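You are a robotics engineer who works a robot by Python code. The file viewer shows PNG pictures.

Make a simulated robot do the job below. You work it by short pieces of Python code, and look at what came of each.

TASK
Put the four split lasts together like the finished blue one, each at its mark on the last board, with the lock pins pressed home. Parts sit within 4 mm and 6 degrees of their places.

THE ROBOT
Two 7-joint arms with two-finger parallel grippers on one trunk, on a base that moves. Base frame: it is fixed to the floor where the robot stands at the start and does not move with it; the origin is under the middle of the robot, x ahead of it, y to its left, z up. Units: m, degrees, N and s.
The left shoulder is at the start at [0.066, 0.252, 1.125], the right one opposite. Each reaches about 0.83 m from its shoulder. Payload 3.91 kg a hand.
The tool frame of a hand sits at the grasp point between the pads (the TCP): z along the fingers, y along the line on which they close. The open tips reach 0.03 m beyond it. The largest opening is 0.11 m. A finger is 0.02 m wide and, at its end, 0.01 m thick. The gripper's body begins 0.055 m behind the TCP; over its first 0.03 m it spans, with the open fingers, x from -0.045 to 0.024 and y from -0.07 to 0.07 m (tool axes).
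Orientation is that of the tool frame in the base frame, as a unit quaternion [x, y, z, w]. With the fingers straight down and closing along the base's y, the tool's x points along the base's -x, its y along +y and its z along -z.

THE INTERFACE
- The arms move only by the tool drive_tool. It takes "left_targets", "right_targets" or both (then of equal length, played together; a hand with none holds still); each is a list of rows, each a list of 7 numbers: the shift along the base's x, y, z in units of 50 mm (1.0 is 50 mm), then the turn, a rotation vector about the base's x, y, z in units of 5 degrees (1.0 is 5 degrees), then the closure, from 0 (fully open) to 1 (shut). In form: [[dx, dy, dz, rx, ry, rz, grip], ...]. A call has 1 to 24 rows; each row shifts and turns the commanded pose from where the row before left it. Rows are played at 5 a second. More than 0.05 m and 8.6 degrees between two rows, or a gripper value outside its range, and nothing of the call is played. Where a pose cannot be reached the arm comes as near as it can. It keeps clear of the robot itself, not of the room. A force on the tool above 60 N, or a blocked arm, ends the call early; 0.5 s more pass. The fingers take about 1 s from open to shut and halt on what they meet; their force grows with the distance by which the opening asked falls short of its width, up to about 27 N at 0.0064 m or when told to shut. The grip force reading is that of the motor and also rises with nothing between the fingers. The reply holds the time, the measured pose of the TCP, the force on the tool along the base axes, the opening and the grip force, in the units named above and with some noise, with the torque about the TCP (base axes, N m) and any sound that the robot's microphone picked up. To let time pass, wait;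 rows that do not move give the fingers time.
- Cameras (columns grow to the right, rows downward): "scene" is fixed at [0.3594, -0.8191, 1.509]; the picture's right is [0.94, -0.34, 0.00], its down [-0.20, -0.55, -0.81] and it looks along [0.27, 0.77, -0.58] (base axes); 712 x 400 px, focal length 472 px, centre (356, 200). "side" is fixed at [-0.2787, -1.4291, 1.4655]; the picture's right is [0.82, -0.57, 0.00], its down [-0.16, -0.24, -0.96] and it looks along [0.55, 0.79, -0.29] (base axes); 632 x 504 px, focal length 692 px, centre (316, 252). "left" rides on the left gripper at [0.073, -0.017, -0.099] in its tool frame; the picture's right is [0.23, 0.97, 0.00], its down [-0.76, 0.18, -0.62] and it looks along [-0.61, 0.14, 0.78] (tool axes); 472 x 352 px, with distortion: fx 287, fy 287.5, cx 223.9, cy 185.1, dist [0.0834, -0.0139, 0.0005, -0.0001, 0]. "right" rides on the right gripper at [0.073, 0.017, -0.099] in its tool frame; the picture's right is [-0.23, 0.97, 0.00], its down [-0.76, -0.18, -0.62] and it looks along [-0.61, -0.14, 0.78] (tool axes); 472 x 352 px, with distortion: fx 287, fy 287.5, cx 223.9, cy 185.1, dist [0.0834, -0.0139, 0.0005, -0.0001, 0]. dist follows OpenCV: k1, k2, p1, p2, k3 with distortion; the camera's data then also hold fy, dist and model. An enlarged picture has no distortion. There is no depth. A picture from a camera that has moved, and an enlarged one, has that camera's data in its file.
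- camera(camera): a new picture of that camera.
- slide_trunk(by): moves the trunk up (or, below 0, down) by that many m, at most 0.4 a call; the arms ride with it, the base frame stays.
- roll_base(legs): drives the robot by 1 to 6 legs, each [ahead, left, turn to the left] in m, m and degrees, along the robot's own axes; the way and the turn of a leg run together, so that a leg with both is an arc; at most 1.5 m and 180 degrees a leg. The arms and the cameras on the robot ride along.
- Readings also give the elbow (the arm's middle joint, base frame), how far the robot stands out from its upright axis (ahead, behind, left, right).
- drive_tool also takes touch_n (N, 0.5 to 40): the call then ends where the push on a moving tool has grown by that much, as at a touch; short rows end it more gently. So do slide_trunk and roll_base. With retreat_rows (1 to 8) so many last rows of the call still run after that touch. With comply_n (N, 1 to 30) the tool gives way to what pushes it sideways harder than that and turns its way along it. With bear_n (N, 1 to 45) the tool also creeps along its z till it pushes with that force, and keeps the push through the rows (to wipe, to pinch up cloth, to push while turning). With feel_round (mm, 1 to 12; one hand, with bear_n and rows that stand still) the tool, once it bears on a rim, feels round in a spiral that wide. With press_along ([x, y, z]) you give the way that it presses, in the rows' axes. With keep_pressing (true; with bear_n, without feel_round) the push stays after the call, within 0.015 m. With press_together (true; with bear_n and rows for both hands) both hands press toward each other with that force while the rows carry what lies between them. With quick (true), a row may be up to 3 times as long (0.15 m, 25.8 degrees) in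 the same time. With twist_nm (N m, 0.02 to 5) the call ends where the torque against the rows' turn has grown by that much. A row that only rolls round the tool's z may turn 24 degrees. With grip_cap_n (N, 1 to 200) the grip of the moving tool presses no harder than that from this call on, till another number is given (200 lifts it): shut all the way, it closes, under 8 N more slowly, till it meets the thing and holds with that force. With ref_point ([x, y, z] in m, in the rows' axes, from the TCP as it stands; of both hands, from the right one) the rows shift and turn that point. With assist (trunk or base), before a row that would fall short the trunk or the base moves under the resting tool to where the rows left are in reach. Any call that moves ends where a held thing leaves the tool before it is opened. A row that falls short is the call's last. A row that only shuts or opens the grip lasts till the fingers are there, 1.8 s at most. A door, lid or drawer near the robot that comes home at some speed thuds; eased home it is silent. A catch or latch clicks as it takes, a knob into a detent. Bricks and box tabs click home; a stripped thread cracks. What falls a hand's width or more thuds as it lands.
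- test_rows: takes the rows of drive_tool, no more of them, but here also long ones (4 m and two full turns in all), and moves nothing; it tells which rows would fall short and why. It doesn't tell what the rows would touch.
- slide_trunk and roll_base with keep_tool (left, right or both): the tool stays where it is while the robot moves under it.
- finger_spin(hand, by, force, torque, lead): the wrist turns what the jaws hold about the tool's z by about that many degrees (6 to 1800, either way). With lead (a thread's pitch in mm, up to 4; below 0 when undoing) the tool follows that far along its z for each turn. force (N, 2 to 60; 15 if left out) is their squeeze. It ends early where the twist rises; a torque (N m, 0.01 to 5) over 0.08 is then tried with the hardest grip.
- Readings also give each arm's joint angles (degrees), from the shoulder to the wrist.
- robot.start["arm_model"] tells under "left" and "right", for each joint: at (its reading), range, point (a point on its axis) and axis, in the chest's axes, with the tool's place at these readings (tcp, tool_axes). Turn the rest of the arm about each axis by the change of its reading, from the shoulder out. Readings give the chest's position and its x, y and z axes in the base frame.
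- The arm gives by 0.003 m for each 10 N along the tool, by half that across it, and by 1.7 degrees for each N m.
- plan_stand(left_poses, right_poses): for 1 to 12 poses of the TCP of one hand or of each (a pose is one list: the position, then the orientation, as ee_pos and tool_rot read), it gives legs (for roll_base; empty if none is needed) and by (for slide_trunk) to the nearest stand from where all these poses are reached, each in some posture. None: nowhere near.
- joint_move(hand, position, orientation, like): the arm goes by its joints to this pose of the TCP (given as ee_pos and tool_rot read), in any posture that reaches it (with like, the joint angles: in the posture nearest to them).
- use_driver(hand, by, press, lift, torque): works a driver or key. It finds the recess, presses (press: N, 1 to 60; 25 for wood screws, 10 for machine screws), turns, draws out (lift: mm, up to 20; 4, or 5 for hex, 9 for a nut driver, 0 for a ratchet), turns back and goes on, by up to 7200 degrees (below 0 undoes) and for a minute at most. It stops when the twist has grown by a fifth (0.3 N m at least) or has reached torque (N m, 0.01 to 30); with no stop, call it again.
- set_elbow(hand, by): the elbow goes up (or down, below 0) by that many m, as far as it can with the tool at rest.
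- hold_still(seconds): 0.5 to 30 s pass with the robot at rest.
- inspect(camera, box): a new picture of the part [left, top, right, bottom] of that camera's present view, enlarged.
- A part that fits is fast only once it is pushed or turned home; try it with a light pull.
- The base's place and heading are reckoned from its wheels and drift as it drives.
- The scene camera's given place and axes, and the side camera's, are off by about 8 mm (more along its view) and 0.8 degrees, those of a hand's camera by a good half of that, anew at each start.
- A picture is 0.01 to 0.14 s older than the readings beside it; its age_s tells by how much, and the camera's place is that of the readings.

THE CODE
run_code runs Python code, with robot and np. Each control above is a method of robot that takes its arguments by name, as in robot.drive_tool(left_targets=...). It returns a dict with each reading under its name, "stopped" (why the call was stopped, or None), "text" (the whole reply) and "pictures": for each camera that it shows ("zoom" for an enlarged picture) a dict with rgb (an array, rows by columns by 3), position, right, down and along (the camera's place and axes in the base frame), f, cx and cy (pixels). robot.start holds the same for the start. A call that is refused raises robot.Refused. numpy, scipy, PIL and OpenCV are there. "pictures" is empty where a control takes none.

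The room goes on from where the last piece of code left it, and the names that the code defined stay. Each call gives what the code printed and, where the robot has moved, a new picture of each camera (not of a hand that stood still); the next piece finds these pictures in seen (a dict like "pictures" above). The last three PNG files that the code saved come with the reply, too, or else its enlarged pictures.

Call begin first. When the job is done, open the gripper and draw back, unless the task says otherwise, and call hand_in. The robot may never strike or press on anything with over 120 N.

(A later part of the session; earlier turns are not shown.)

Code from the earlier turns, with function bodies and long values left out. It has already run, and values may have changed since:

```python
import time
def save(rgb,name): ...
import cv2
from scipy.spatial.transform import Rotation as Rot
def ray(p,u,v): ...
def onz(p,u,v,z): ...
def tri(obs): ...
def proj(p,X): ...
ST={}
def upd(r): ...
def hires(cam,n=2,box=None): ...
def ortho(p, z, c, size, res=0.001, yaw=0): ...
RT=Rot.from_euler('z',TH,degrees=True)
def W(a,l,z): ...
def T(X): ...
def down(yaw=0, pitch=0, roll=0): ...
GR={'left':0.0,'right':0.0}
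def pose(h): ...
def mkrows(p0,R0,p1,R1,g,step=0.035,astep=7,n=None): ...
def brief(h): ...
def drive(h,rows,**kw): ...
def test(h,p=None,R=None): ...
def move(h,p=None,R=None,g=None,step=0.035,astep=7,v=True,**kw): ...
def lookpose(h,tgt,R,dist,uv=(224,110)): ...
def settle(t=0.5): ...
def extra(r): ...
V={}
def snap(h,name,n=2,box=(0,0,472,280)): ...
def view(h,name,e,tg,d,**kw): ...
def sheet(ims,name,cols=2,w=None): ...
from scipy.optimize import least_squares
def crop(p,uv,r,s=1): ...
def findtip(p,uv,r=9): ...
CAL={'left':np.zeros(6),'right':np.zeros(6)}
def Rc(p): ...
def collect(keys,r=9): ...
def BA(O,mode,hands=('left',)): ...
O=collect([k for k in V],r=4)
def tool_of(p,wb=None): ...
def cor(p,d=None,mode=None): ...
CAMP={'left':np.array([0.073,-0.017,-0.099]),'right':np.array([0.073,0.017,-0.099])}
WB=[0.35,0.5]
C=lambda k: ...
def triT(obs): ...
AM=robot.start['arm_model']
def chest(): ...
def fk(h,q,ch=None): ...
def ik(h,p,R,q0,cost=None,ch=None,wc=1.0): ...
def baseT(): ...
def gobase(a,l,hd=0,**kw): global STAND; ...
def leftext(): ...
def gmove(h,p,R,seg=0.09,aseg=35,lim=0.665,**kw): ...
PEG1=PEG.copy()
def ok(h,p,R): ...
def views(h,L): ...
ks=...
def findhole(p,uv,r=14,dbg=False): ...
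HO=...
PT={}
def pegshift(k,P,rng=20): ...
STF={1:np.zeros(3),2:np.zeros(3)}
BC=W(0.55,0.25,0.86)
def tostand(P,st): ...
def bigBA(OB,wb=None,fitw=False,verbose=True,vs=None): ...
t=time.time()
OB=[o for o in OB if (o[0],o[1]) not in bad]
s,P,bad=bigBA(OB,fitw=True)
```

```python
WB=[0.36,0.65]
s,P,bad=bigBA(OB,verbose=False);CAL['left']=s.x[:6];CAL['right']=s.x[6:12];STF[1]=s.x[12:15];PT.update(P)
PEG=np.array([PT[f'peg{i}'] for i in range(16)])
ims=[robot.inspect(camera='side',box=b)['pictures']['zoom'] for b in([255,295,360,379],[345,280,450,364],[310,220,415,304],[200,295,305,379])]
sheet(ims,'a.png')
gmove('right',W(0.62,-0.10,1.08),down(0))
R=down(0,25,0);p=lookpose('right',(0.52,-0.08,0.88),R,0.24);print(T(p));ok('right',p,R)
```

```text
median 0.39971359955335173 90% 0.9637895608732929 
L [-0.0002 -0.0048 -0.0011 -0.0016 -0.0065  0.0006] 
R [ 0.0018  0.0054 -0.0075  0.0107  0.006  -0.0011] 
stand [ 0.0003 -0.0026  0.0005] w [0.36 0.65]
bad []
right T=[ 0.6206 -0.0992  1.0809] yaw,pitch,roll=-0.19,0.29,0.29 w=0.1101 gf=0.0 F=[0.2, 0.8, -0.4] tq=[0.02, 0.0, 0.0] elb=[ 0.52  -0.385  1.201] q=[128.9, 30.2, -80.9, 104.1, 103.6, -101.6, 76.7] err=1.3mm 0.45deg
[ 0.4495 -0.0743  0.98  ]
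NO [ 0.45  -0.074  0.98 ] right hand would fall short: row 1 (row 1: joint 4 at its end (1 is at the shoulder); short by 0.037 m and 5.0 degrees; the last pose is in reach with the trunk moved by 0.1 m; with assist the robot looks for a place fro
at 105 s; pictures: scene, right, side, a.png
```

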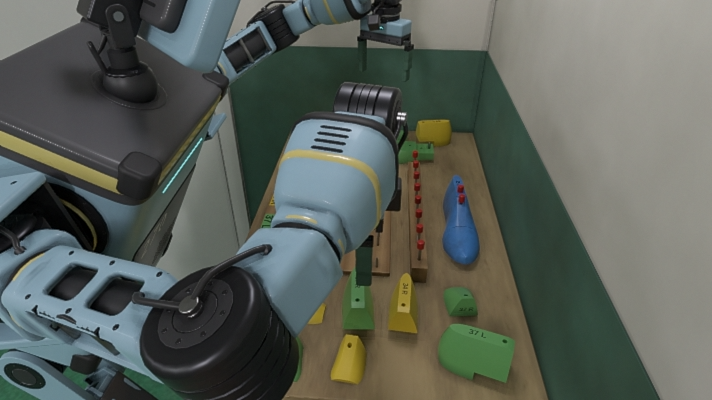

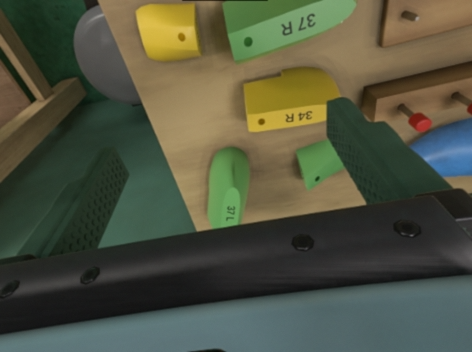

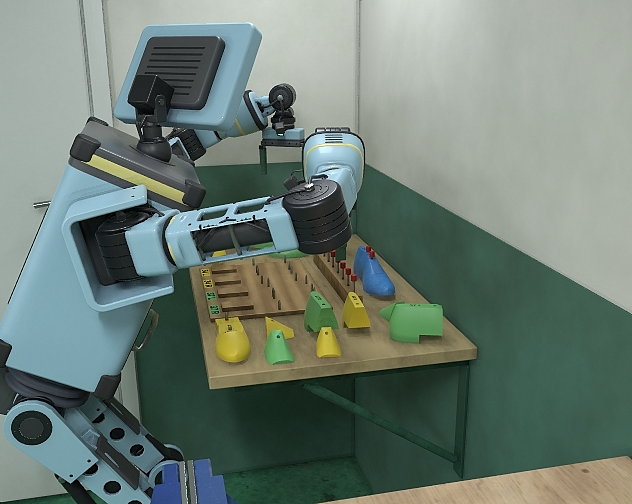

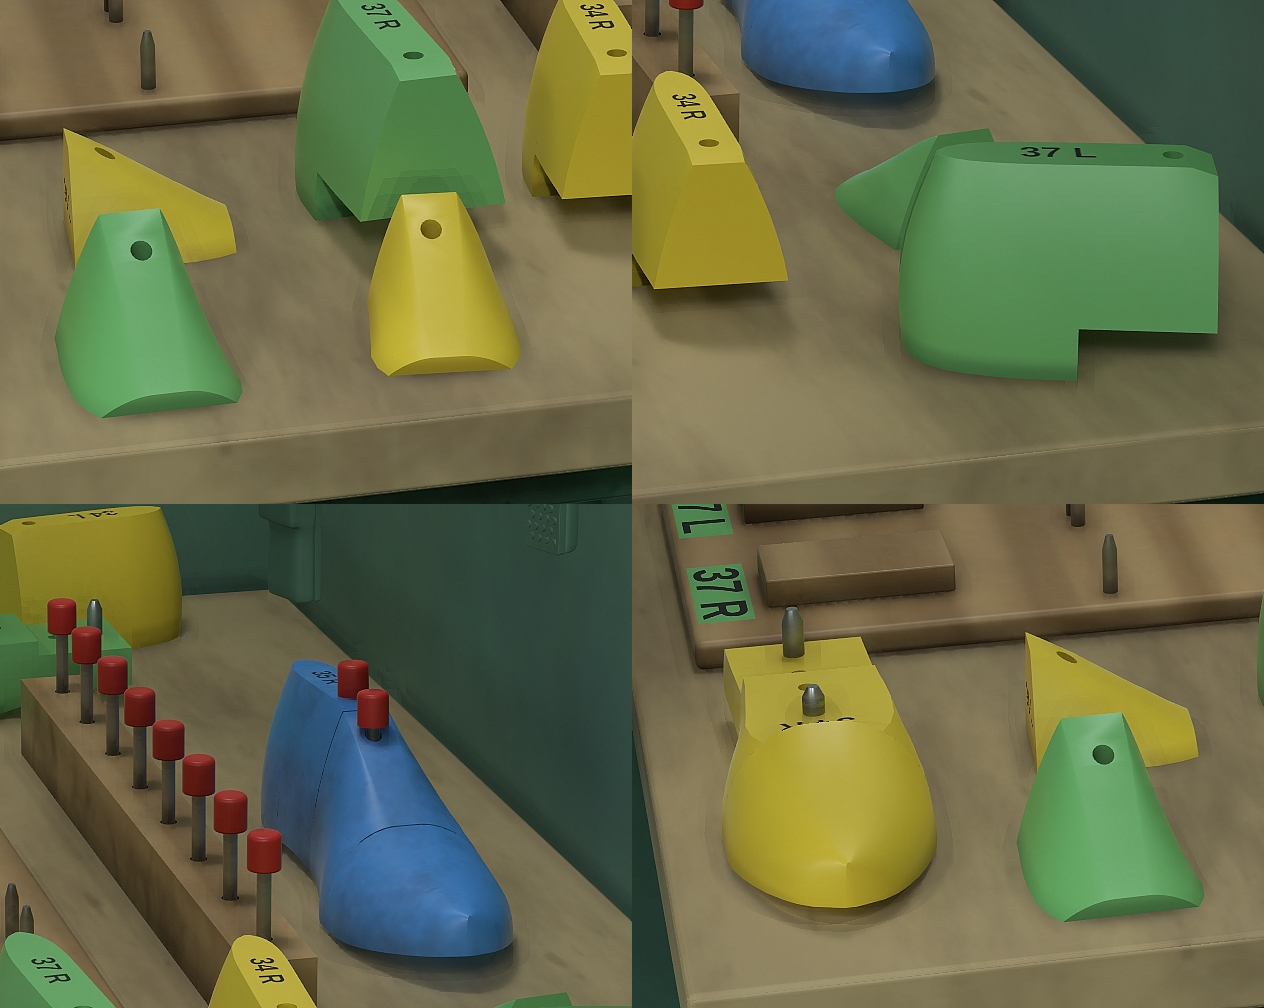

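```python
gmove('right',W(0.52,-0.15,1.10),down(0))
def nadirpose(h,xy,z,yaw,pitch):
    R=down(yaw,pitch,0);return W(xy[0],xy[1],z)-R.apply(CAMP[h]),R
ks=[]
for name,xy,z,yaw,pitch in[('L16',(0.66,0.545),1.13,90,-22),('L17',(0.60,0.60),1.13,90,-15),('L18',(0.43,0.54),1.13,90,-15)]:
    p,R=nadirpose('left',xy,z,yaw,pitch)
    print(T(p))
    if ok('left',p,R):
        try:
            gmove('left',p,R);snap('left',name,3,(0,0,472,240));ks.append(name)
        except RuntimeError: break
sheet([V[k] for k in ks],'a.png',1)
```

```text
right T=[ 0.5208 -0.1487  1.0997] yaw,pitch,roll=0.04,-0.00,0.00 w=0.1101 gf=0.1 F=[0.1, -0.1, -0.2] tq=[-0.01, 0.03, 0.01] elb=[ 0.483 -0.444  1.207] q=[131.4, 42.1, -74.8, 125.4, 113.6, -103.2, 87.8] err=1.5mm 0.04deg
[0.643  0.5756 1.0109]
left T=[0.6422 0.5752 1.0104] yaw,pitch,roll=89.47,-21.70,-0.40 w=0.1101 gf=0.1 F=[-0.2, -0.3, -0.7] tq=[0.01, 0.03, 0.01] elb=[0.347 0.569 1.141] q=[120.2, 72.7, -82.3, 64.4, -71.8, 102.1, -95.2] err=1.0mm 0.60deg
[0.583  0.6449 1.0155]
  >> None ['the left wrist leant on something, up to 49 N', 'hardest press of base, trunk or arm so far: 49 N']
left T=[0.5948 0.6295 1.0138] yaw,pitch,roll=88.65,-14.48,0.96 w=0.1101 gf=0.0 F=[0.5, 0.4, -0.7] tq=[-0.01, -0.01, -0.02] elb=[0.307 0.582 1.138] q=[121.3, 79.8, -81.5, 66.5, -79.7, 105.7, -101.9] err=19.5mm 1.92deg
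[0.413  0.5849 1.0155]
  >> stopped in row 2 (left hand): the arm was blocked (forearm on something outside); the commanded pose is now the measured one ['the left wrist leant on something, up to 56 N', 'hardest press of base, trunk or arm so far: 56 N', 'stops so far: 1', 'stopped in row 2 (left hand): the arm was blocked (forearm on something outside); the commanded pose is now the measured one']
GUARD 0.6539024109465901 left T=[0.5785 0.6207 1.0155] yaw,pitch,roll=88.46,-14.34,0.71 w=0.1101 gf=0.1 F=[-0.2, -0.3, 0.3] tq=[-0.03, 0.02, 0.0] elb=[0.291 0.589 1.138] q=[120.5, 82.6, -80.5, 73.9, -78.6, 105.2, -97.9]
at 113 s; hardest press of base, trunk or arm so far: 56 N; pictures: scene, right, left, side, a.png
```

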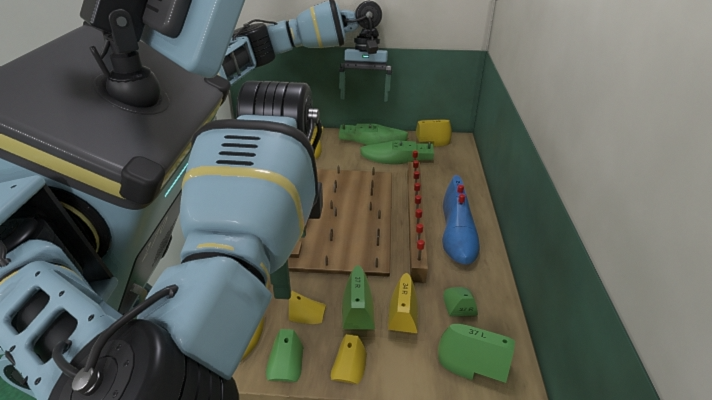

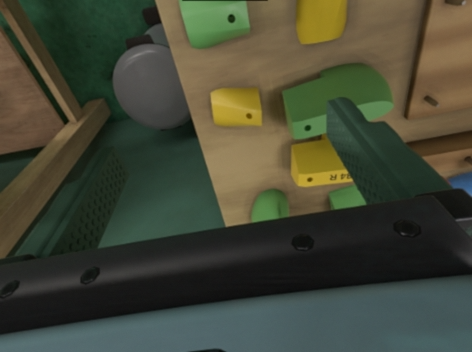

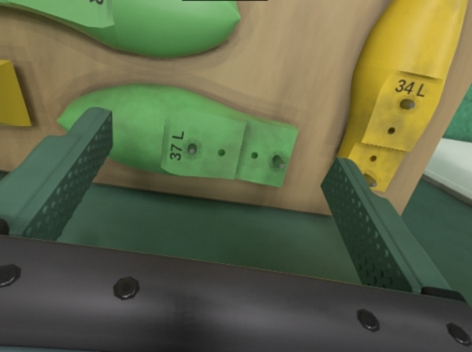

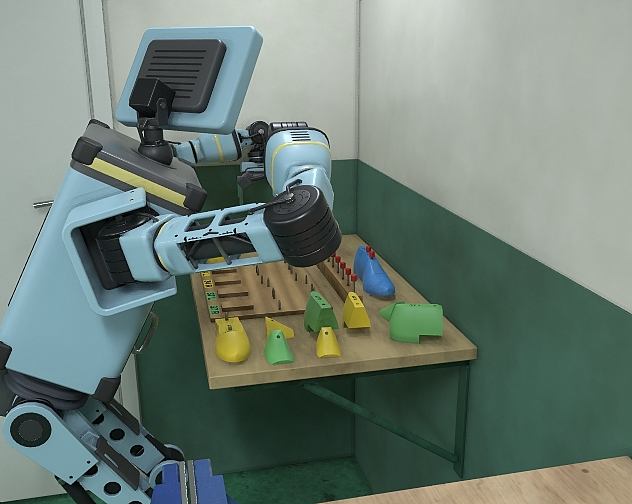

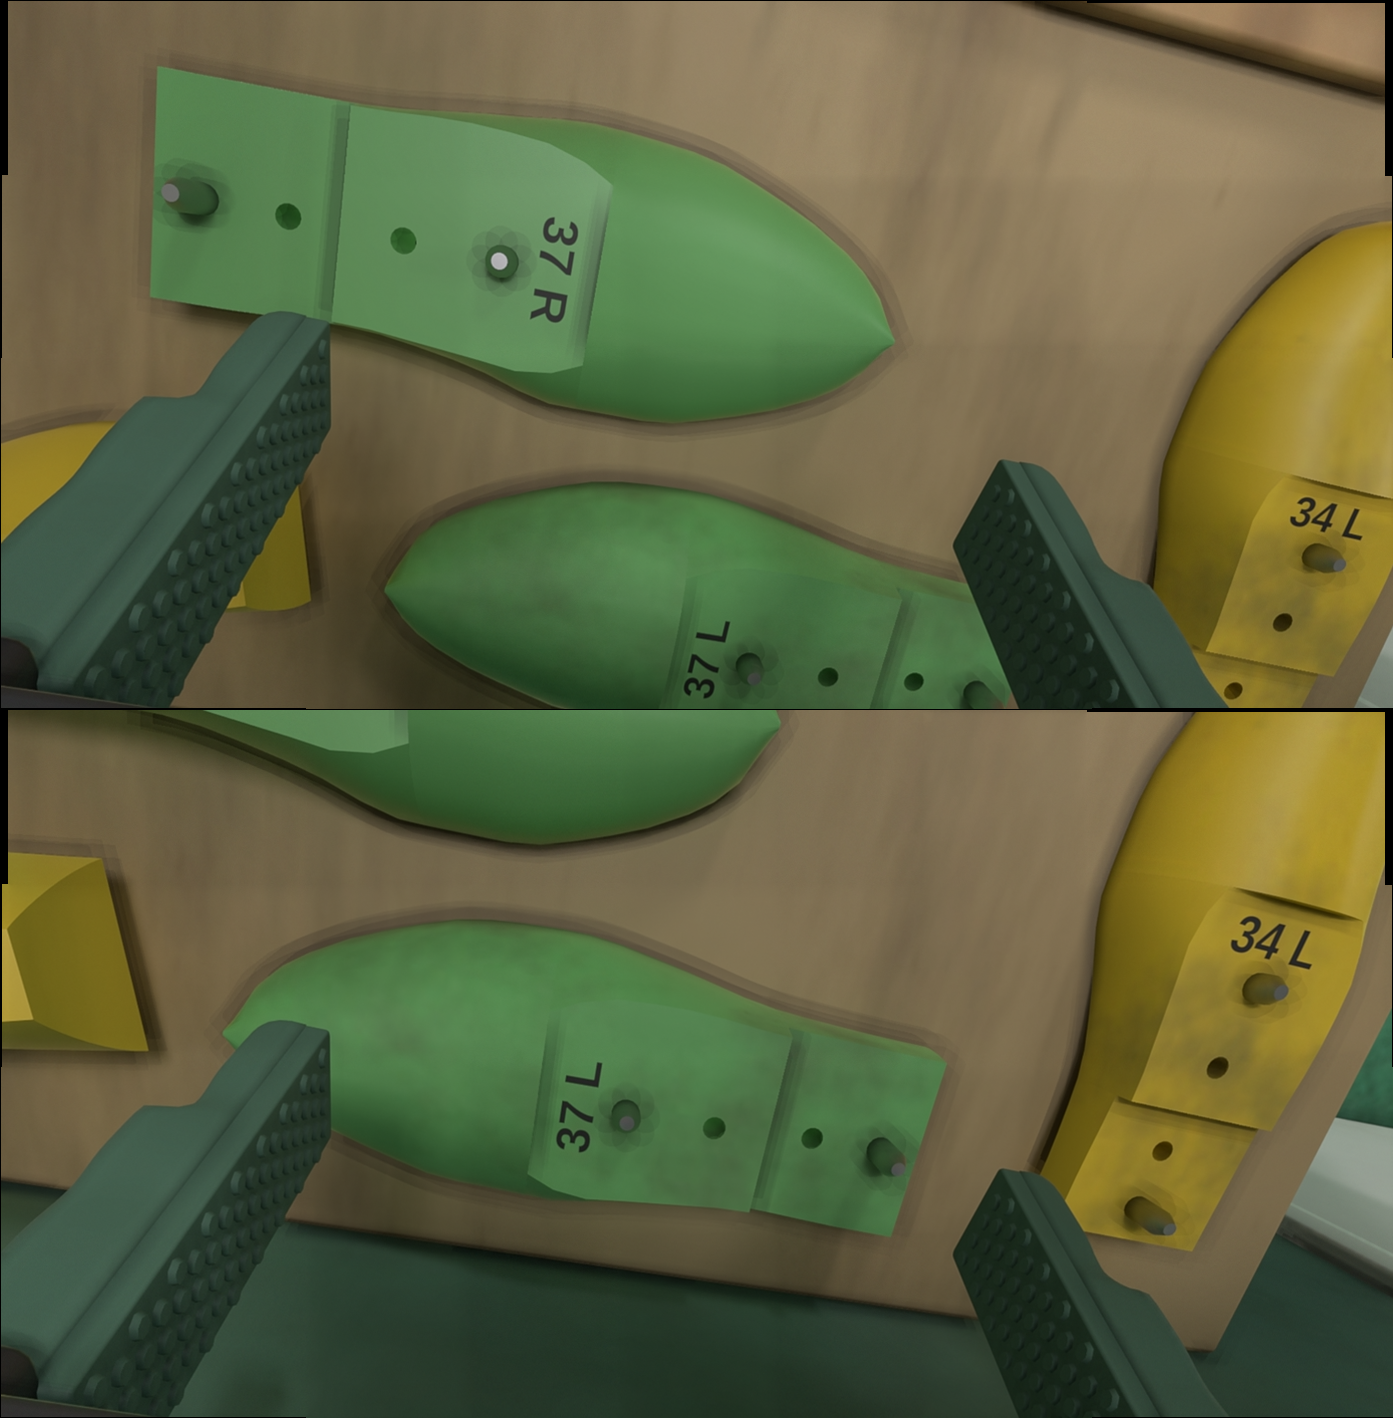

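```python
p,R=pose('left')
move('left',p+W(0,-0.05,0.01),R,step=0.02)
print('corner',T(onz(C('L14'),455,437,0.85)),T(onz(C('L11'),283,411,0.85)),'right corner',T(onz(C('R6'),290,440,0.85)),T(onz(C('R8'),598,376,0.85)))
WALL_L=0.712;WALL_A=0.895
def handpts(h,p,R,w=0.11):
    y=max(0.07,w/2+0.015)
    loc=[[x,s*y,z] for x in(-0.045,0.024) for s in(-1,1) for z in(-0.055,-0.09)]+[[x,s*(w/2+0.012),0.03] for x in(-0.01,0.01) for s in(-1,1)]
    c=CAMP[h];loc+=[c+d for d in([0.03,0.025,0],[0.03,-0.025,0],[0.02,0,-0.04],[0,0,0.02])]
    return T(p+R.apply(np.array(loc)))
def clearance(h,q,w=0.11):
    p,R,pts=fk(h,q);P=T(pts);out={}
    sph=[('elbow',P[3],0.07),('fore',(P[3]+P[5])/2,0.068),('fore2',0.2*P[3]+0.8*P[5],0.06),('wrist',P[5],0.055),('wr2',P[6],0.05)]
    for n,c,r in sph: out[n]=min(WALL_L-c[1],WALL_A-c[0],(c[2]-0.95) if c[0]>0.28 and c[1]>-0.28 else 1)-r
    H=handpts(h,p,R,w);out['hand']=min((WALL_L-H[:,1]).min(),(WALL_A-H[:,0]).min())+0.012
    k=min(out,key=out.get);return out[k],k
def step_ik(h,p,R,q):
    q=np.array(q,float);lo,hi=np.array(AM[h]['range']).T
    for it in range(8):
        pp,RR,pts=fk(h,q);e=np.concatenate([p-pp,0.2*(R*RR.inv()).as_rotvec()])
        if np.linalg.norm(e)<3e-4:break
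        J=np.zeros((6,7))
        for i in range(7):
            d=q.copy();d[i]+=0.1;p2,R2,_=fk(h,d);J[:,i]=np.concatenate([p2-pp,0.2*(R2*RR.inv()).as_rotvec()])/0.1
        dq=J.T@np.linalg.solve(J@J.T+1e-8*np.eye(6),e)
        lim=(q+dq>hi)|(q+dq<lo)
        if lim.any():
            J[:,lim]=0;dq=J.T@np.linalg.solve(J@J.T+1e-8*np.eye(6),e)
        q=np.clip(q+dq*min(1,15/np.abs(dq).max()),lo,hi)
    return q
def predict(h,p,R,q=None,start=None):
    p0,R0=pose(h) if start is None else start;q=np.array(ST[h+'_joint angles'] if q is None else q);dr=(R*R0.inv()).as_rotvec()
    n=max(1,int(np.ceil(max(np.linalg.norm(p-p0)/0.04,np.degrees(np.linalg.norm(dr))/20))));worst=(9,'')
    for i in range(1,n+1):
        q=step_ik(h,p0+(p-p0)*i/n,Rot.from_rotvec(dr*i/n)*R0,q);worst=min(worst,clearance(h,q))
    return worst,q
def drive(h,rows,**kw):
    for i in range(0,len(rows),24):
        r=upd(robot.drive_tool(**{h+'_targets':rows[i:i+24]},**kw))
        GR[h]=rows[i:i+24][-1][6]
        ex=[l for l in extra(r) if not l.startswith(('hardest press','stops so far'))]
        if r['stopped'] or ex: print('  >>',r['stopped'],ex)
        if any('leant' in l for l in ex): raise RuntimeError('leant')
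        if r['stopped']: break
    return r
def gmove(h,p,R=None,seg=0.08,aseg=35,margin=0.02,**kw):
    p0,R0=pose(h);R=R0 if R is None else R;dr=(R*R0.inv()).as_rotvec()
    n=max(1,int(np.ceil(max(np.linalg.norm(p-p0)/seg,np.degrees(np.linalg.norm(dr))/aseg))))
    for i in range(1,n+1):
        pi,Ri=p0+(p-p0)*i/n,Rot.from_rotvec(dr*i/n)*R0
        c0=clearance(h,ST[h+'_joint angles'])[0];(c,k),q=predict(h,pi,Ri)
        if c<margin and clearance(h,q)[0]<c0+0.002:
            print('GUARD predicted',round(c,3),k,brief(h));raise RuntimeError('guard')
        r=move(h,pi,Ri,v=(i==n),**kw)
        if r['stopped']: print(brief(h));raise RuntimeError('stopped')
        if np.linalg.norm(pose(h)[0]-pi)>0.012: print(brief(h));raise RuntimeError('short')
    return r
print(clearance('left',[120.5, 82.6, -80.5, 73.9, -78.6, 105.2, -97.9]),clearance('left',ST['left_joint angles']))
gmove('left',W(0.60,0.50,1.08),down(90))
```

```text
>> None ['hardest press of base, trunk or arm so far: 56 N', 'stops so far: 1']
left T=[0.5758 0.5698 1.0249] yaw,pitch,roll=88.46,-14.34,0.71 w=0.1101 gf=0.0 F=[-0.1, 0.0, 1.1] tq=[0.01, -0.01, -0.03] elb=[0.279 0.587 1.137] q=[120.0, 84.1, -78.7, 85.1, -76.1, 104.3, -87.7] err=3.0mm 0.00deg
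corner [0.9049 0.709  0.85  ] [0.906 0.709 0.85 ] right corner [ 0.9032 -0.2041  0.85  ] [ 0.9033 -0.2047  0.85  ]
(np.float64(-0.007607989927641064), 'wrist') (np.float64(0.042013770848731195), 'wrist')
left T=[0.6019 0.4986 1.0792] yaw,pitch,roll=90.03,-0.00,0.00 w=0.1101 gf=0.1 F=[0.1, -0.4, -1.1] tq=[0.01, 0.01, 0.01] elb=[0.33  0.575 1.15 ] q=[125.3, 75.5, -74.7, 96.6, -85.1, 112.4, -68.1] err=2.5mm 0.03deg
at 116 s; hardest press of base, trunk or arm so far: 56 N; pictures: scene, left, side
```

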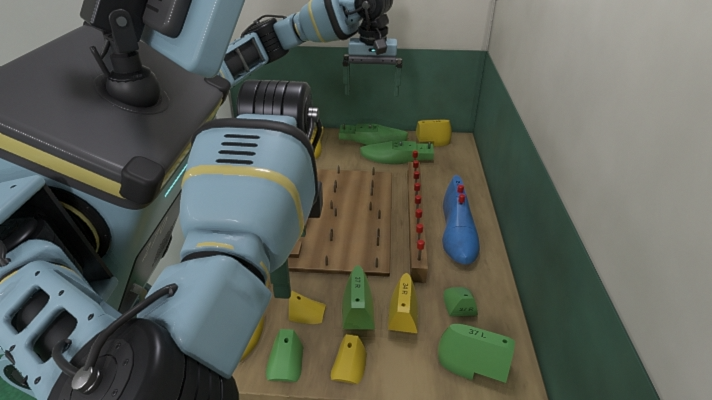

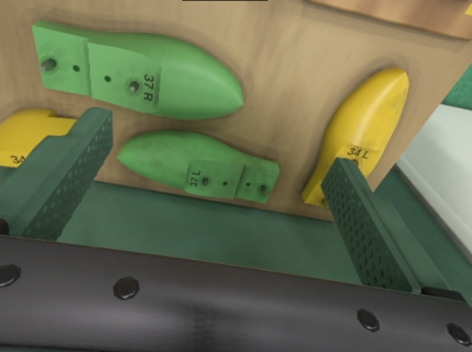

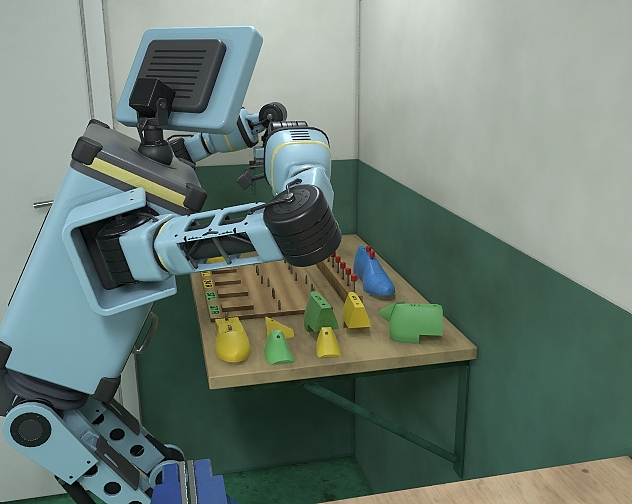

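```python
import scipy.ndimage as ndi
def notpart(p,col):
    im=cv2.GaussianBlur(p['rgb'].astype(np.float32),(0,0),0.7);r,g,b=im[...,0],im[...,1],im[...,2]
    if col=='g': s=(r-g)/(r+g+1)+0.06          # >0 : wood
    else: s=(b/(r+g+1)-0.2)*1.0                 # >0 : wood (not yellow)
    s=np.where((r<g*1.0)&(col=='y'),-0.1,s) 
    s=np.where(im.sum(2)<8,-0.1,s)
    hsvs=(im.max(2)-im.min(2))/(im.max(2)+1)
    s=np.where((hsvs<0.18)|(b>r*1.0)&(b>g*0.9),-0.1,s)
    return s.astype(np.float32)
def frame(o,yaw): return np.array(o),RT*Rot.from_euler('z',yaw,degrees=True)
def hull(keys,col,fr,xs,ys,zs):
    G=np.stack(np.meshgrid(xs,ys,zs,indexing='ij'),-1).reshape(-1,3);Xw=fr[0]+fr[1].apply(G);sc=np.full(len(G),-1.)
    for k in keys:
        p=C(k);s=notpart(p,col);uv=proj(p,Xw)
        v=ndi.map_coordinates(s,[uv[:,1],uv[:,0]],order=1,cval=-0.1);sc=np.maximum(sc,v)
    return (sc<0).reshape(len(xs),len(ys),len(zs))
def yawof(a,b): d=T(b-a);return np.degrees(np.arctan2(d[1],d[0]))
print('d1',triT([('L16',499,261),('L10',296,257),('L11',490,178),('L12',400,49),('L14',380,177)]))
print('d2',triT([('L16',170,192),('L11',360,217),('L14',328,284)]))
print('h1',triT([('L16',403,240),('L10',263,248),('L11',446,184),('L14',364,207)]))
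print('h2',triT([('L16',288,216),('L11',396,195),('L14',346,241)]))
print('toe',triT([('L16',895,344),('L10',459,241),('L11',685,103),('L12',533,220)]))
print('37L d1',triT([('L16',753,678),('L17',627,1123-710),('L11',665,287),('L14',649,119)]))
print('37L d2',triT([('L17',899,1168-710),('L13',290,291),('L12',448,385)]))
p=C('L16')
for n,u,v,z in[('rear',158,66,0.8808),('rear',150,297,0.8808),('step',350,105,0.8877),('step',331,322,0.8877),('front',613,186,0.8877),('front',583,366,0.8877)]: print(n,T(onz(p,u,v,z)))
for n,u,v,z in[('h1',403,240,0.8877),('h2',288,216,0.8808)]:
    f=findhole(p,(u,v),20);X=onz(p,*f[0],z);print(n,T(X),'dia mm',f[1]/p['f']*((X-p['position'])@p['along'])*1000)
```

```text
d1 (array([0.6845, 0.5423, 0.8975]), [0.4, 0.3, 0.64, 0.48, 0.16])
d2 (array([0.7616, 0.5423, 0.8998]), [0.11, 0.27, 0.18])
h1 (array([0.7097, 0.5423, 0.8885]), [0.19, 0.18, 0.16, 0.2])
h2 (array([0.7407, 0.5426, 0.8811]), [0.33, 0.54, 0.31])
toe (array([0.5699, 0.5422, 0.869 ]), [0.59, 2.67, 1.67, 1.12])
37L d1 (array([0.5947, 0.6434, 0.8978]), [0.65, 0.6, 0.38, 0.65])
37L d2 (array([0.5153, 0.6444, 0.8936]), [0.2, 0.85, 0.67])
rear [0.7739 0.514  0.8808]
rear [0.7738 0.5697 0.8808]
step [0.726  0.5135 0.8877]
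step [0.7256 0.5662 0.8877]
front [0.6595 0.5182 0.8877]
front [0.6591 0.5645 0.8877]
h1 [0.7098 0.5422 0.8877] dia mm 7.059396910706273
h2 [0.7407 0.5423 0.8808] dia mm 7.205743791583137
at 116 s; hardest press of base, trunk or arm so far: 56 N; pictures: none, as the robot has not moved
```

```python
import matplotlib
```

```text
Traceback (most recent call last):
  File "code30", line 2, in <module>
    import matplotlib
ModuleNotFoundError: No module named 'matplotlib'
at 116 s; hardest press of base, trunk or arm so far: 56 N; pictures: none, as the robot has not moved
```

```python
fr=frame([*PT['F37R.h1'][:2],0.85],yawof(PT['F37R.h2'],PT['F37R.h1']));print(yawof(PT['F37R.h2'],PT['F37R.h1']))
xs=np.arange(-0.07,0.1501,0.002);ys=np.arange(-0.05,0.0501,0.00025);zs=np.arange(0.002,0.042,0.003)
Hh=hull(['L10','L11','L12','L14','L16','L15'],'g',fr,xs,ys,zs)
def sides(H,ys):
    j0=np.argmin(abs(ys));out=np.full((H.shape[0],H.shape[2],2),np.nan)
    for i in range(H.shape[0]):
        for k in range(H.shape[2]):
            c=H[i,:,k]
            if not c[j0]: continue
            a=j0
            while a>0 and c[a-1]:a-=1
            b=j0
            while b<len(ys)-1 and c[b+1]:b+=1
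            out[i,k]=ys[a],ys[b]
    return out
SD=sides(Hh,ys)
print('z',(zs*1000)[::2])
for i in range(0,len(xs),4): print(round(xs[i]*1000),(SD[i,::2,0]*1000).round(1),(SD[i,::2,1]*1000).round(1))
# peg size
p=C('L1');ims=[crop(p,proj(p,PEG1[i]-[0,0,0.012])[0],25,8) for i in(0+8,11,7,15)];sheet(ims,'a.png',4);print((PEG1[11]-p['position'])@p['along']/p['f']/8*1000,'mm/px')
print(T(PEG))
```

```text
-179.78840397115857
z [ 2.  8. 14. 20. 26. 32. 38.]
-70 [-30.2 -29.5   nan   nan   nan   nan   nan] [22.  2. nan nan nan nan nan]
-62 [-30.2 -29.5 -10.5  -8.  -27.5 -26.5   nan] [22.5 26.  29.3 29.5  2.  28.5  nan]
-54 [-30.  -29.5 -28.7 -28.  -27.2 -26.5 -24.2] [23.  26.5 29.8 29.8 29.5 28.8 28.3]
-46 [-31.2 -29.  -28.5 -27.7 -27.2 -26.5 -24. ] [23.8 27.  30.  30.  29.8 29.3 28.5]
-38 [-30.7 -30.  -29.  -28.2 -27.2 -26.  -23.5] [24.8 28.  30.3 30.3 30.  29.5 28.8]
-30 [-30.7 -29.7 -28.5 -27.7 -26.7 -25.  -20.7] [26.  29.  30.8 30.5 30.5 29.8 29. ]
-22 [-28.  -27.5 -27.  -27.5 -26.2 -24.2 -20.2] [26.8 30.  31.  30.8 30.8 30.  29.3]
-14 [-28.2 -27.5 -27.  -26.2 -25.2 -24.7 -23.7] [28.5 31.3 32.  31.5 31.  30.3 29.5]
-6 [-29.  -28.2 -27.5 -26.5 -25.7 -25.  -24. ] [30.3 33.  33.3 32.5 32.  31.  30.3]
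2 [-29.7 -28.7 -28.  -27.2 -26.5 -25.7 -24.5] [32.  34.8 34.5 34.  33.3 32.3 31.3]
10 [-30.7 -30.  -29.  -28.  -27.2 -26.5 -25.2] [35.8 36.5 36.  35.3 34.5 33.5 32.5]
18 [-32.5 -31.5 -30.5 -29.7 -28.7 -27.5 -26. ] [37.5 37.8 37.3 36.5 35.5 34.8 33.8]
26 [-34.7 -33.7 -32.7 -31.7 -30.5 -28.7 -26.7] [39.3 39.  38.5 37.5 36.8 35.8 34.8]
34 [-37.  -36.  -35.2 -34.2 -32.5 -30.7 -27.2] [40.8 40.3 39.8 38.8 38.  37.  36.3]
42 [-38.7 -37.7 -37.  -35.7 -34.  -30.5 -26.2] [41.5 41.3 40.5 39.5 38.8 37.8 37. ]
50 [-39.  -38.  -37.2 -36.  -33.  -29.  -24.7] [41.5 41.3 40.5 39.5 38.8 37.8 37. ]
58 [-39.  -38.2 -37.2 -35.7 -32.  -27.7 -23.7] [41.3 41.  40.  39.3 38.3 37.5 36.8]
66 [-39.  -38.  -37.2 -35.2 -31.  -26.7 -22.5] [40.8 40.5 39.5 38.8 37.8 37.  36.3]
74 [-38.7 -37.7 -36.7 -34.2 -30.  -26.  -21.5] [39.5 39.5 38.8 37.8 37.  36.  35. ]
82 [-37.7 -36.7 -35.7 -32.7 -28.7 -24.5 -20.5] [37.8 38.  37.3 36.3 35.3 34.3 33.3]
90 [-35.5 -34.5 -33.2 -30.5 -26.2 -22.2 -18. ] [35.  35.5 34.8 33.8 32.8 31.5 30.5]
98 [-33.  -32.  -30.7 -28.  -23.7 -19.7 -15.5] [31.5 32.8 32.  31.  29.8 28.8 27.8]
106 [-30.  -29.2 -28.  -25.2 -21.2 -17.  -13. ] [27.8 29.5 29.  27.8 26.8 25.5 24.5]
114 [-26.2 -25.7 -24.5 -22.  -18.  -14.  -10. ] [23.  26.  25.3 24.  22.8 21.5 20.3]
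122 [-23.2 -21.7 -20.2 -18.  -14.2 -10.2  -6. ] [17.3 21.8 20.5 19.5 18.  16.5 14.8]
130 [-18.2 -16.5 -14.2 -12.   -8.2  -3.7   nan] [ 9.3 15.  14.5 12.5 10.3  7.   nan]
138 [nan nan nan nan nan nan nan] [nan nan nan nan nan nan nan]
146 [nan nan nan nan nan nan nan] [nan nan nan nan nan nan nan]
0.0686384749424163 mm/px
[[0.5346 0.0759 0.8863]
 [0.5349 0.1518 0.8858]
 [0.5351 0.1641 0.8855]
 [0.5352 0.2401 0.8856]
 [0.5229 0.2674 0.8844]
 [0.523  0.3372 0.8844]
 [0.5231 0.3562 0.8842]
 [0.5232 0.426  0.8842]
 [0.6343 0.0779 0.8859]
 [0.6345 0.1439 0.886 ]
 [0.6347 0.1718 0.8858]
 [0.6349 0.2378 0.8856]
 [0.6135 0.2689 0.8845]
 [0.6137 0.3297 0.8844]
 [0.6138 0.3631 0.8844]
 [0.6141 0.4239 0.8843]]
at 116 s; hardest press of base, trunk or arm so far: 56 N; pictures: a.png
```

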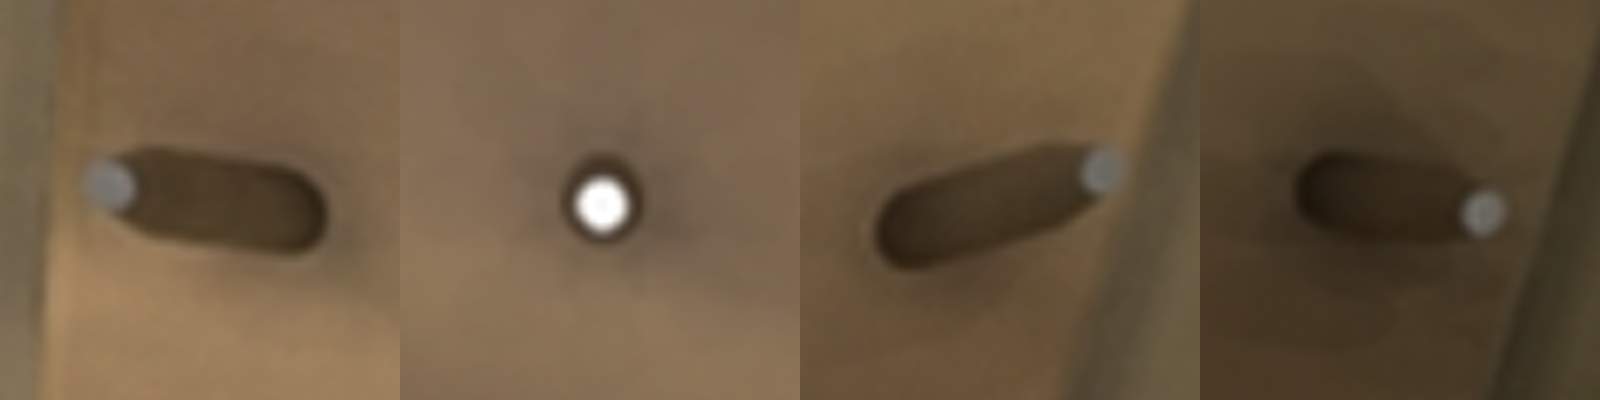

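```python
def C(k):
    p=cor(V[k])
    if V[k]['stand']==1:
        st=STF[1];Ri=Rot.from_rotvec([0,0,-st[2]]);p=dict(p)
        p['position']=Ri.apply(p['position']-BC-np.array([st[0],st[1],0]))+BC
        for a in('right','down','along'):p[a]=Ri.apply(p[a])
    return p
def orthof(p,fr,z,xr,yr,res=0.0002,grid=0.01,marks=()):
    # picture: right = +x of frame, up = +y of frame
    xs=np.arange(xr[0],xr[1],res);ys=np.arange(yr[1],yr[0],-res)
    X,Y=np.meshgrid(xs,ys);Pw=fr[0]+fr[1].apply(np.stack([X.ravel(),Y.ravel(),np.full(X.size,z)],1))
    uv=proj(p,Pw).astype(np.float32)
    im=cv2.remap(p['rgb'],uv[:,0].reshape(X.shape),uv[:,1].reshape(X.shape),cv2.INTER_CUBIC)
    im=np.ascontiguousarray((255*(im/255.)**0.8).astype(np.uint8))
    if grid:
        ov=im.copy()
        for x in np.arange(np.ceil(xr[0]/grid)*grid,xr[1],grid):
            u=int(round((x-xr[0])/res));cv2.line(ov,(u,0),(u,im.shape[0]),(255,255,255),1);cv2.putText(im,str(int(round(x*1000))),(u+2,12),0,0.4,(255,255,255),1);cv2.putText(ov,str(int(round(x*1000))),(u+2,12),0,0.4,(255,255,255),1)
        for y in np.arange(np.ceil(yr[0]/grid)*grid,yr[1],grid):
            v=int(round((yr[1]-y)/res));cv2.line(ov,(0,v),(im.shape[1],v),(255,255,255),1);cv2.putText(im,str(int(round(y*1000))),(2,v-2),0,0.4,(255,255,255),1);cv2.putText(ov,str(int(round(y*1000))),(2,v-2),0,0.4,(255,255,255),1)
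        im=cv2.addWeighted(im,0.75,ov,0.25,0)
    for x,y in marks: cv2.drawMarker(im,(int(round((x-xr[0])/res)),int(round((yr[1]-y)/res))),(255,0,0),cv2.MARKER_CROSS,11,1)
    return im
p=C('L2')
for n,cs in[('37R',[(1049,55),(1130,72),(1121,215),(1043,200)]),('37L',[(1237,99),(1310,115),(1289,251),(1219,237)]),('34R',[(1410,141),(1476,156),(1447,272),(1383,259)]),('34L',[(1566,178),(1629,192),(1593,303),(1533,290)])]:
    print(n,[T(onz(p,u-928,v,0.872))[:2] for u,v in cs])
print(triT([('L2',1289-928,251),('L5',381,151),('L4',1295-928,770-551),('L3',400,828-551)]),triT([('L2',1219-928,237),('L5',306,134),('L3',356,872-551)]))
print(triT([('L2',1447-928,272),('L5',553,177),('L3',516,691-551),('L6',1408-928,173)]))
TF=(np.zeros(3),RT)
save(orthof(p,(np.zeros(3),RT*Rot.from_euler('z',90,degrees=True)),0.872,(0.06,0.45),(-0.50,-0.36),0.00025),'a.png')
# heel 34R from above
p=C('R6');h=PT['H34R'];ims=[orthof(p,frame([*h[:2],0.85],-90),z,(-0.11,0.03),(-0.04,0.04),0.0002) for z in(h[2]-0.85,0.02)]
p=C('R7');ims+=[orthof(p,frame([*h[:2],0.85],-90),z,(-0.11,0.03),(-0.04,0.04),0.0002) for z in(h[2]-0.85,0.0205)]
sheet(ims,'b.png')
```

```text
37R [array([0.4027, 0.0914]), array([0.4016, 0.1311]), array([0.4747, 0.1324]), array([0.4752, 0.0913])]
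37L [array([0.4023, 0.186 ]), array([0.4017, 0.225 ]), array([0.4755, 0.2262]), array([0.4757, 0.1863])]
34R [array([0.4028, 0.281 ]), array([0.4024, 0.3192]), array([0.4689, 0.3198]), array([0.4691, 0.2806])]
34L [array([0.4027, 0.3737]), array([0.4022, 0.4131]), array([0.4693, 0.4143]), array([0.469 , 0.3746])]
(array([0.4761, 0.2257, 0.8694]), [0.48, 0.93, 1.81, 1.41]) (array([0.4755, 0.186 , 0.8733]), [0.42, 0.4, 0.03])
(array([0.4751, 0.3166, 0.8352]), [12.04, 12.08, 3.73, 22.5])
at 116 s; hardest press of base, trunk or arm so far: 56 N; pictures: a.png, b.png
```

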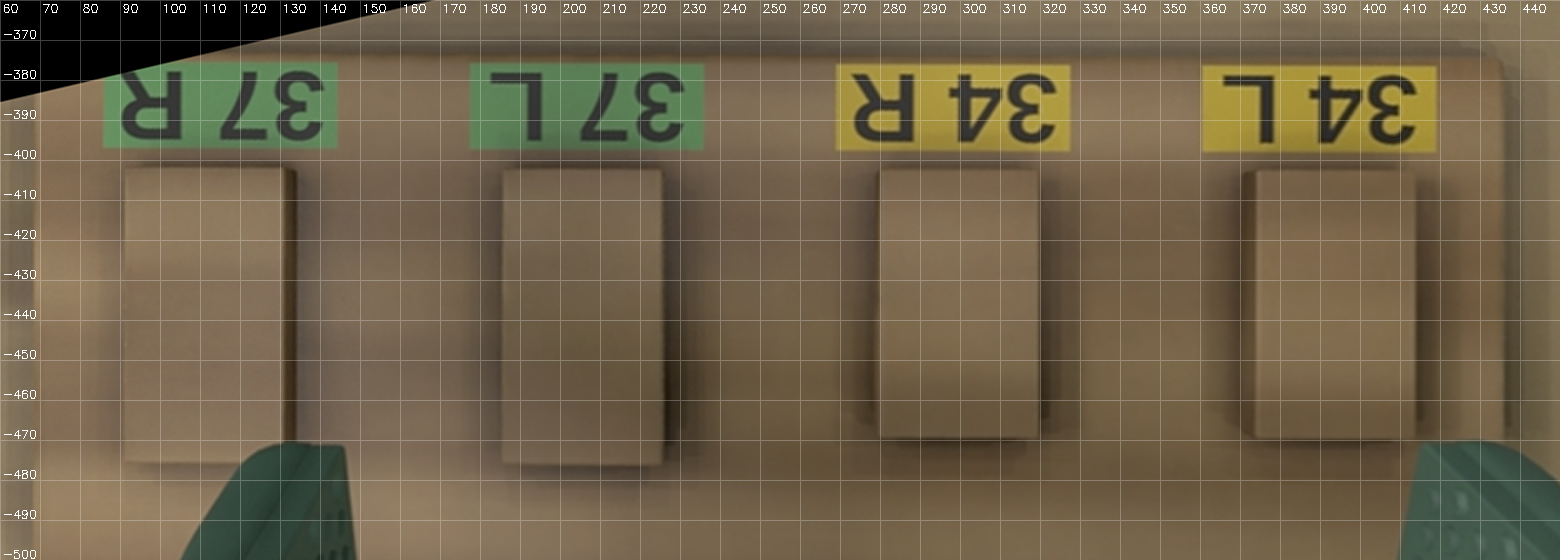

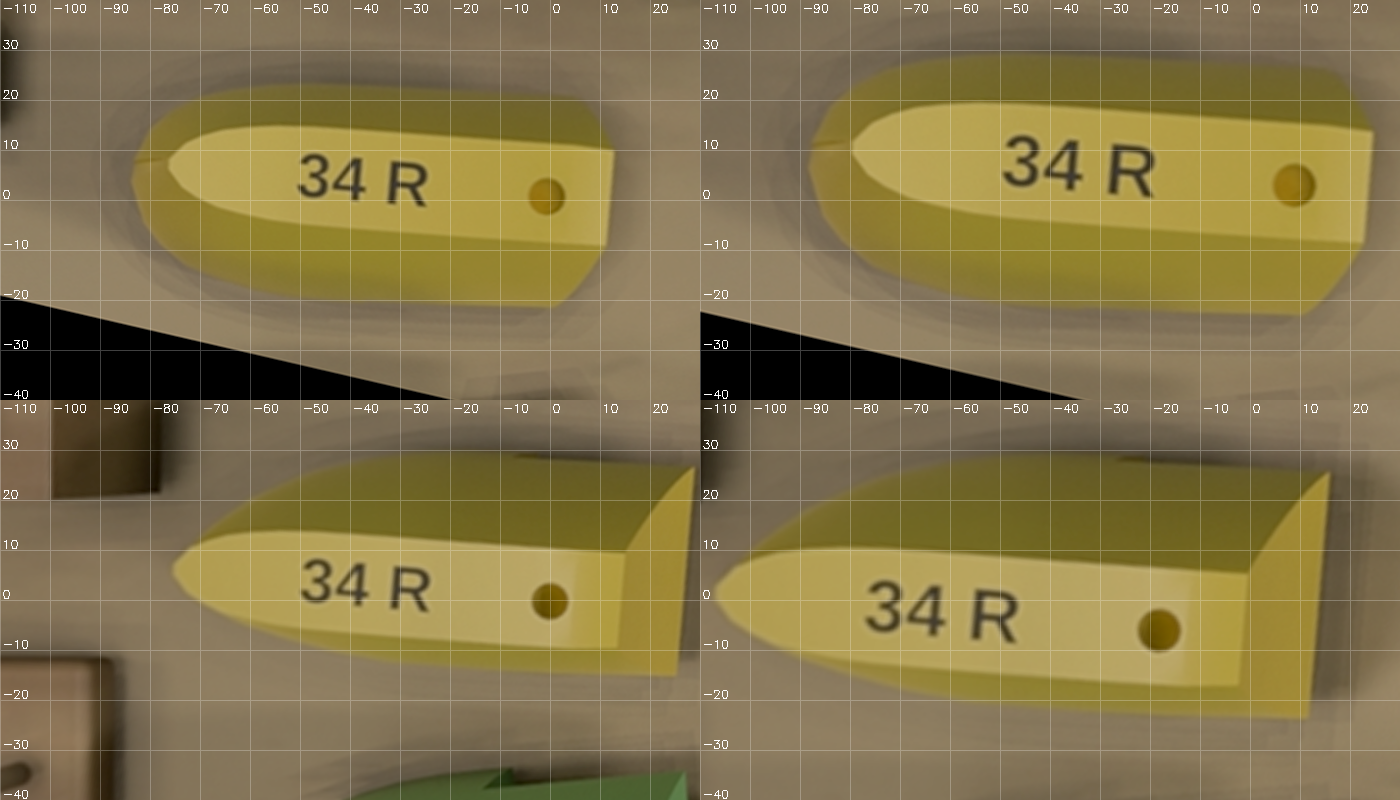

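```python
def tool(h,t=0.5):
    settle(t)
    p=robot.camera(camera=h)['pictures'][h];p.update(cam=h,tcp=np.array(ST[h+'_ee_pos']),q=np.array(ST[h+'_tool_rot']))
    return tool_of(p)
def rel(h,dp=(0,0,0),dr=(0,0,0),g=None,n=1,pad=0,**kw):
    g=GR[h] if g is None else g
    rows=[[*map(float,np.array(dp)/n/0.05),*map(float,np.array(dr)/n/5),float(g)] for i in range(n)]+[[0,0,0,0,0,0,float(g)]]*pad
    return drive(h,rows,**kw)
def fine(h,p,R,tol=0.0004,atol=0.2,it=5,v=True,**kw):
    for i in range(it+1):
        p0,R0=tool(h);dp=p-p0;dr=np.degrees((R*R0.inv()).as_rotvec())
        if (np.linalg.norm(dp)<tol and np.linalg.norm(dr)<atol) or i==it: break
        assert np.linalg.norm(dp)<0.02 and np.linalg.norm(dr)<6,(dp,dr)
        r=rel(h,dp,dr,n=2,**kw)
        if r['stopped']: raise RuntimeError('stopped')
    if v: print(f'fine it={i} err',(1000*T(dp)).round(2),T(dr).round(2),'F',ST[h+'_mean force'])
    return p0,R0
def width(h,w,n=4,**kw):
    r=rel(h,g=float(np.clip(1-w/0.11,0,1)),n=n,**kw);print('width',ST[h+'_gripper_width'],'gf',ST[h+'_gripper_force'],'F',ST[h+'_contact_force']);return r
def samp(p,Xw):
    sh=Xw.shape[:-1];uv=proj(p,Xw.reshape(-1,3));im=p['rgb'].astype(np.float32)
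    return np.stack([ndi.map_coordinates(im[...,c],[uv[:,1],uv[:,0]],order=1,mode='nearest') for c in range(3)],-1).reshape(*sh,3)
def fitcircle(p,X0,r=0.0035,R=None,slope=0.0,search=0.003,ret=False):
    # circle (plan view) in frame R (z up), plane z = slope*x
    R=RT if R is None else R;X=np.array(X0,float);ang=np.linspace(0,2*np.pi,48,endpoint=False);d=np.stack([np.cos(ang),np.sin(ang),slope*np.cos(ang)],1);dw=R.apply(d)
    g=np.arange(-search,search+1e-6,0.0004);GX,GY=np.meshgrid(g,g);off=R.apply(np.stack([GX.ravel(),GY.ravel(),slope*GX.ravel()],1))
    a=samp(p,X+off[:,None]+dw[None]*(r-0.0007));b=samp(p,X+off[:,None]+dw[None]*(r+0.0007))
    sc=np.sqrt(np.linalg.norm(a-b,axis=2)).mean(1);X=X+off[sc.argmax()]
    for it in range(2):
        rs=np.arange(r-0.0012,r+0.00121,0.00005);pr=samp(p,X+dw[:,None]*rs[None,:,None])
        gr=np.linalg.norm(ndi.gaussian_filter1d(pr,3,axis=1,order=1),axis=2);j=gr.argmax(1);w=np.sqrt(gr.max(1)/gr.max());rr=rs[j]
        s=least_squares(lambda x:w*(x[0]*d[:,0]+x[1]*d[:,1]+x[2]-rr*1000),[0,0,r*1000],loss='cauchy',f_scale=0.1)
        X=X+R.apply([s.x[0]/1000,s.x[1]/1000,slope*s.x[0]/1000])
    return (X,round(s.x[2],2),round(float(np.median(abs(s.fun))),3)) if ret else X
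for k in('L16','L17','L11','L14'):
    for n in('F37R.h1','F37R.h2','F37L.h1','F37L.h2'):
        X,r,e=fitcircle(C(k),PT[n],ret=True);print(k,n,T(X),r,e)
fr=frame([*PT['F37R.h1'][:2],0.85],180.1)
pg=fr[0]+fr[1].apply([-0.012,0.0026,0.042])
for yaw in(180.1,):
    gmove('left',W(0.66,0.50,1.05),down(140))
    print(predict('left',pg+[0,0,0.1],down(yaw)),ok('left',pg+[0,0,0.1],down(yaw)),ok('left',pg,down(yaw)))
gmove('left',pg+[0,0,0.1],down(180.1));fine('left',pg+[0,0,0.1],down(180.1))
width('left',0.08)
```

```text
L16 F37R.h1 [0.7098 0.5422 0.888 ] 3.24 0.014
L16 F37R.h2 [0.7407 0.5424 0.8809] 3.22 0.021
L16 F37L.h1 [0.5683 0.6434 0.8875] 3.19 0.024
L16 F37L.h2 [0.5374 0.6433 0.8806] 3.19 0.015
code33:32: RuntimeWarning: invalid value encountered in divide
  gr=np.linalg.norm(ndi.gaussian_filter1d(pr,3,axis=1,order=1),axis=2);j=gr.argmax(1);w=np.sqrt(gr.max(1)/gr.max());rr=rs[j]
Traceback (most recent call last):
  File "code33", line 38, in <module>
    X,r,e=fitcircle(C(k),PT[n],ret=True);print(k,n,T(X),r,e)
          ~~~~~~~~~^^^^^^^^^^^^^^^^^^^^^
  File "code33", line 33, in fitcircle
    s=least_squares(lambda x:w*(x[0]*d[:,0]+x[1]*d[:,1]+x[2]-rr*1000),[0,0,r*1000],loss='cauchy',f_scale=0.1)
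ValueError: Residuals are not finite in the initial point.
at 116 s; hardest press of base, trunk or arm so far: 56 N; pictures: none, as the robot has not moved
```

```python
fr=frame([*PT['F37R.h1'][:2],0.85],180.1)
pg=fr[0]+fr[1].apply([-0.012,0.0026,0.042])
gmove('left',W(0.66,0.50,1.05),down(140))
print(predict('left',pg+[0,0,0.1],down(180.1)),ok('left',pg+[0,0,0.1],down(180.1)),ok('left',pg,down(180.1)))
gmove('left',pg+[0,0,0.1],down(180.1));fine('left',pg+[0,0,0.1],down(180.1))
width('left',0.08)
```

```text
left T=[0.6597 0.4994 1.0479] yaw,pitch,roll=140.04,0.26,0.02 w=0.1101 gf=0.0 F=[0.2, 0.6, 0.7] tq=[0.03, 0.0, 0.02] elb=[0.373 0.561 1.142] q=[119.9, 67.4, -73.5, 85.3, -90.8, 108.7, -22.6] err=2.2mm 0.26deg
((np.float64(0.08212956042877649), 'hand'), array([115.8456,  58.557 , -76.0356,  63.7759, -96.4193, 100.6774,   4.0551])) True True
left T=[0.7212 0.5394 0.9904] yaw,pitch,roll=-179.71,-0.36,0.05 w=0.1101 gf=0.0 F=[0.3, 0.3, -0.2] tq=[-0.01, 0.02, -0.02] elb=[0.419 0.532 1.126] q=[114.9, 59.0, -74.6, 64.5, -97.0, 100.7, 4.2] err=1.8mm 0.41deg
fine it=5 err [ 0.42 -0.09  0.06] [ 0.04 -0.1  -0.03] F [-0.22, -0.05, -0.14]
width 0.08 gf 0.0 F [-0.2, -0.1, -0.7]
at 128 s; hardest press of base, trunk or arm so far: 56 N; pictures: scene, left, side
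```

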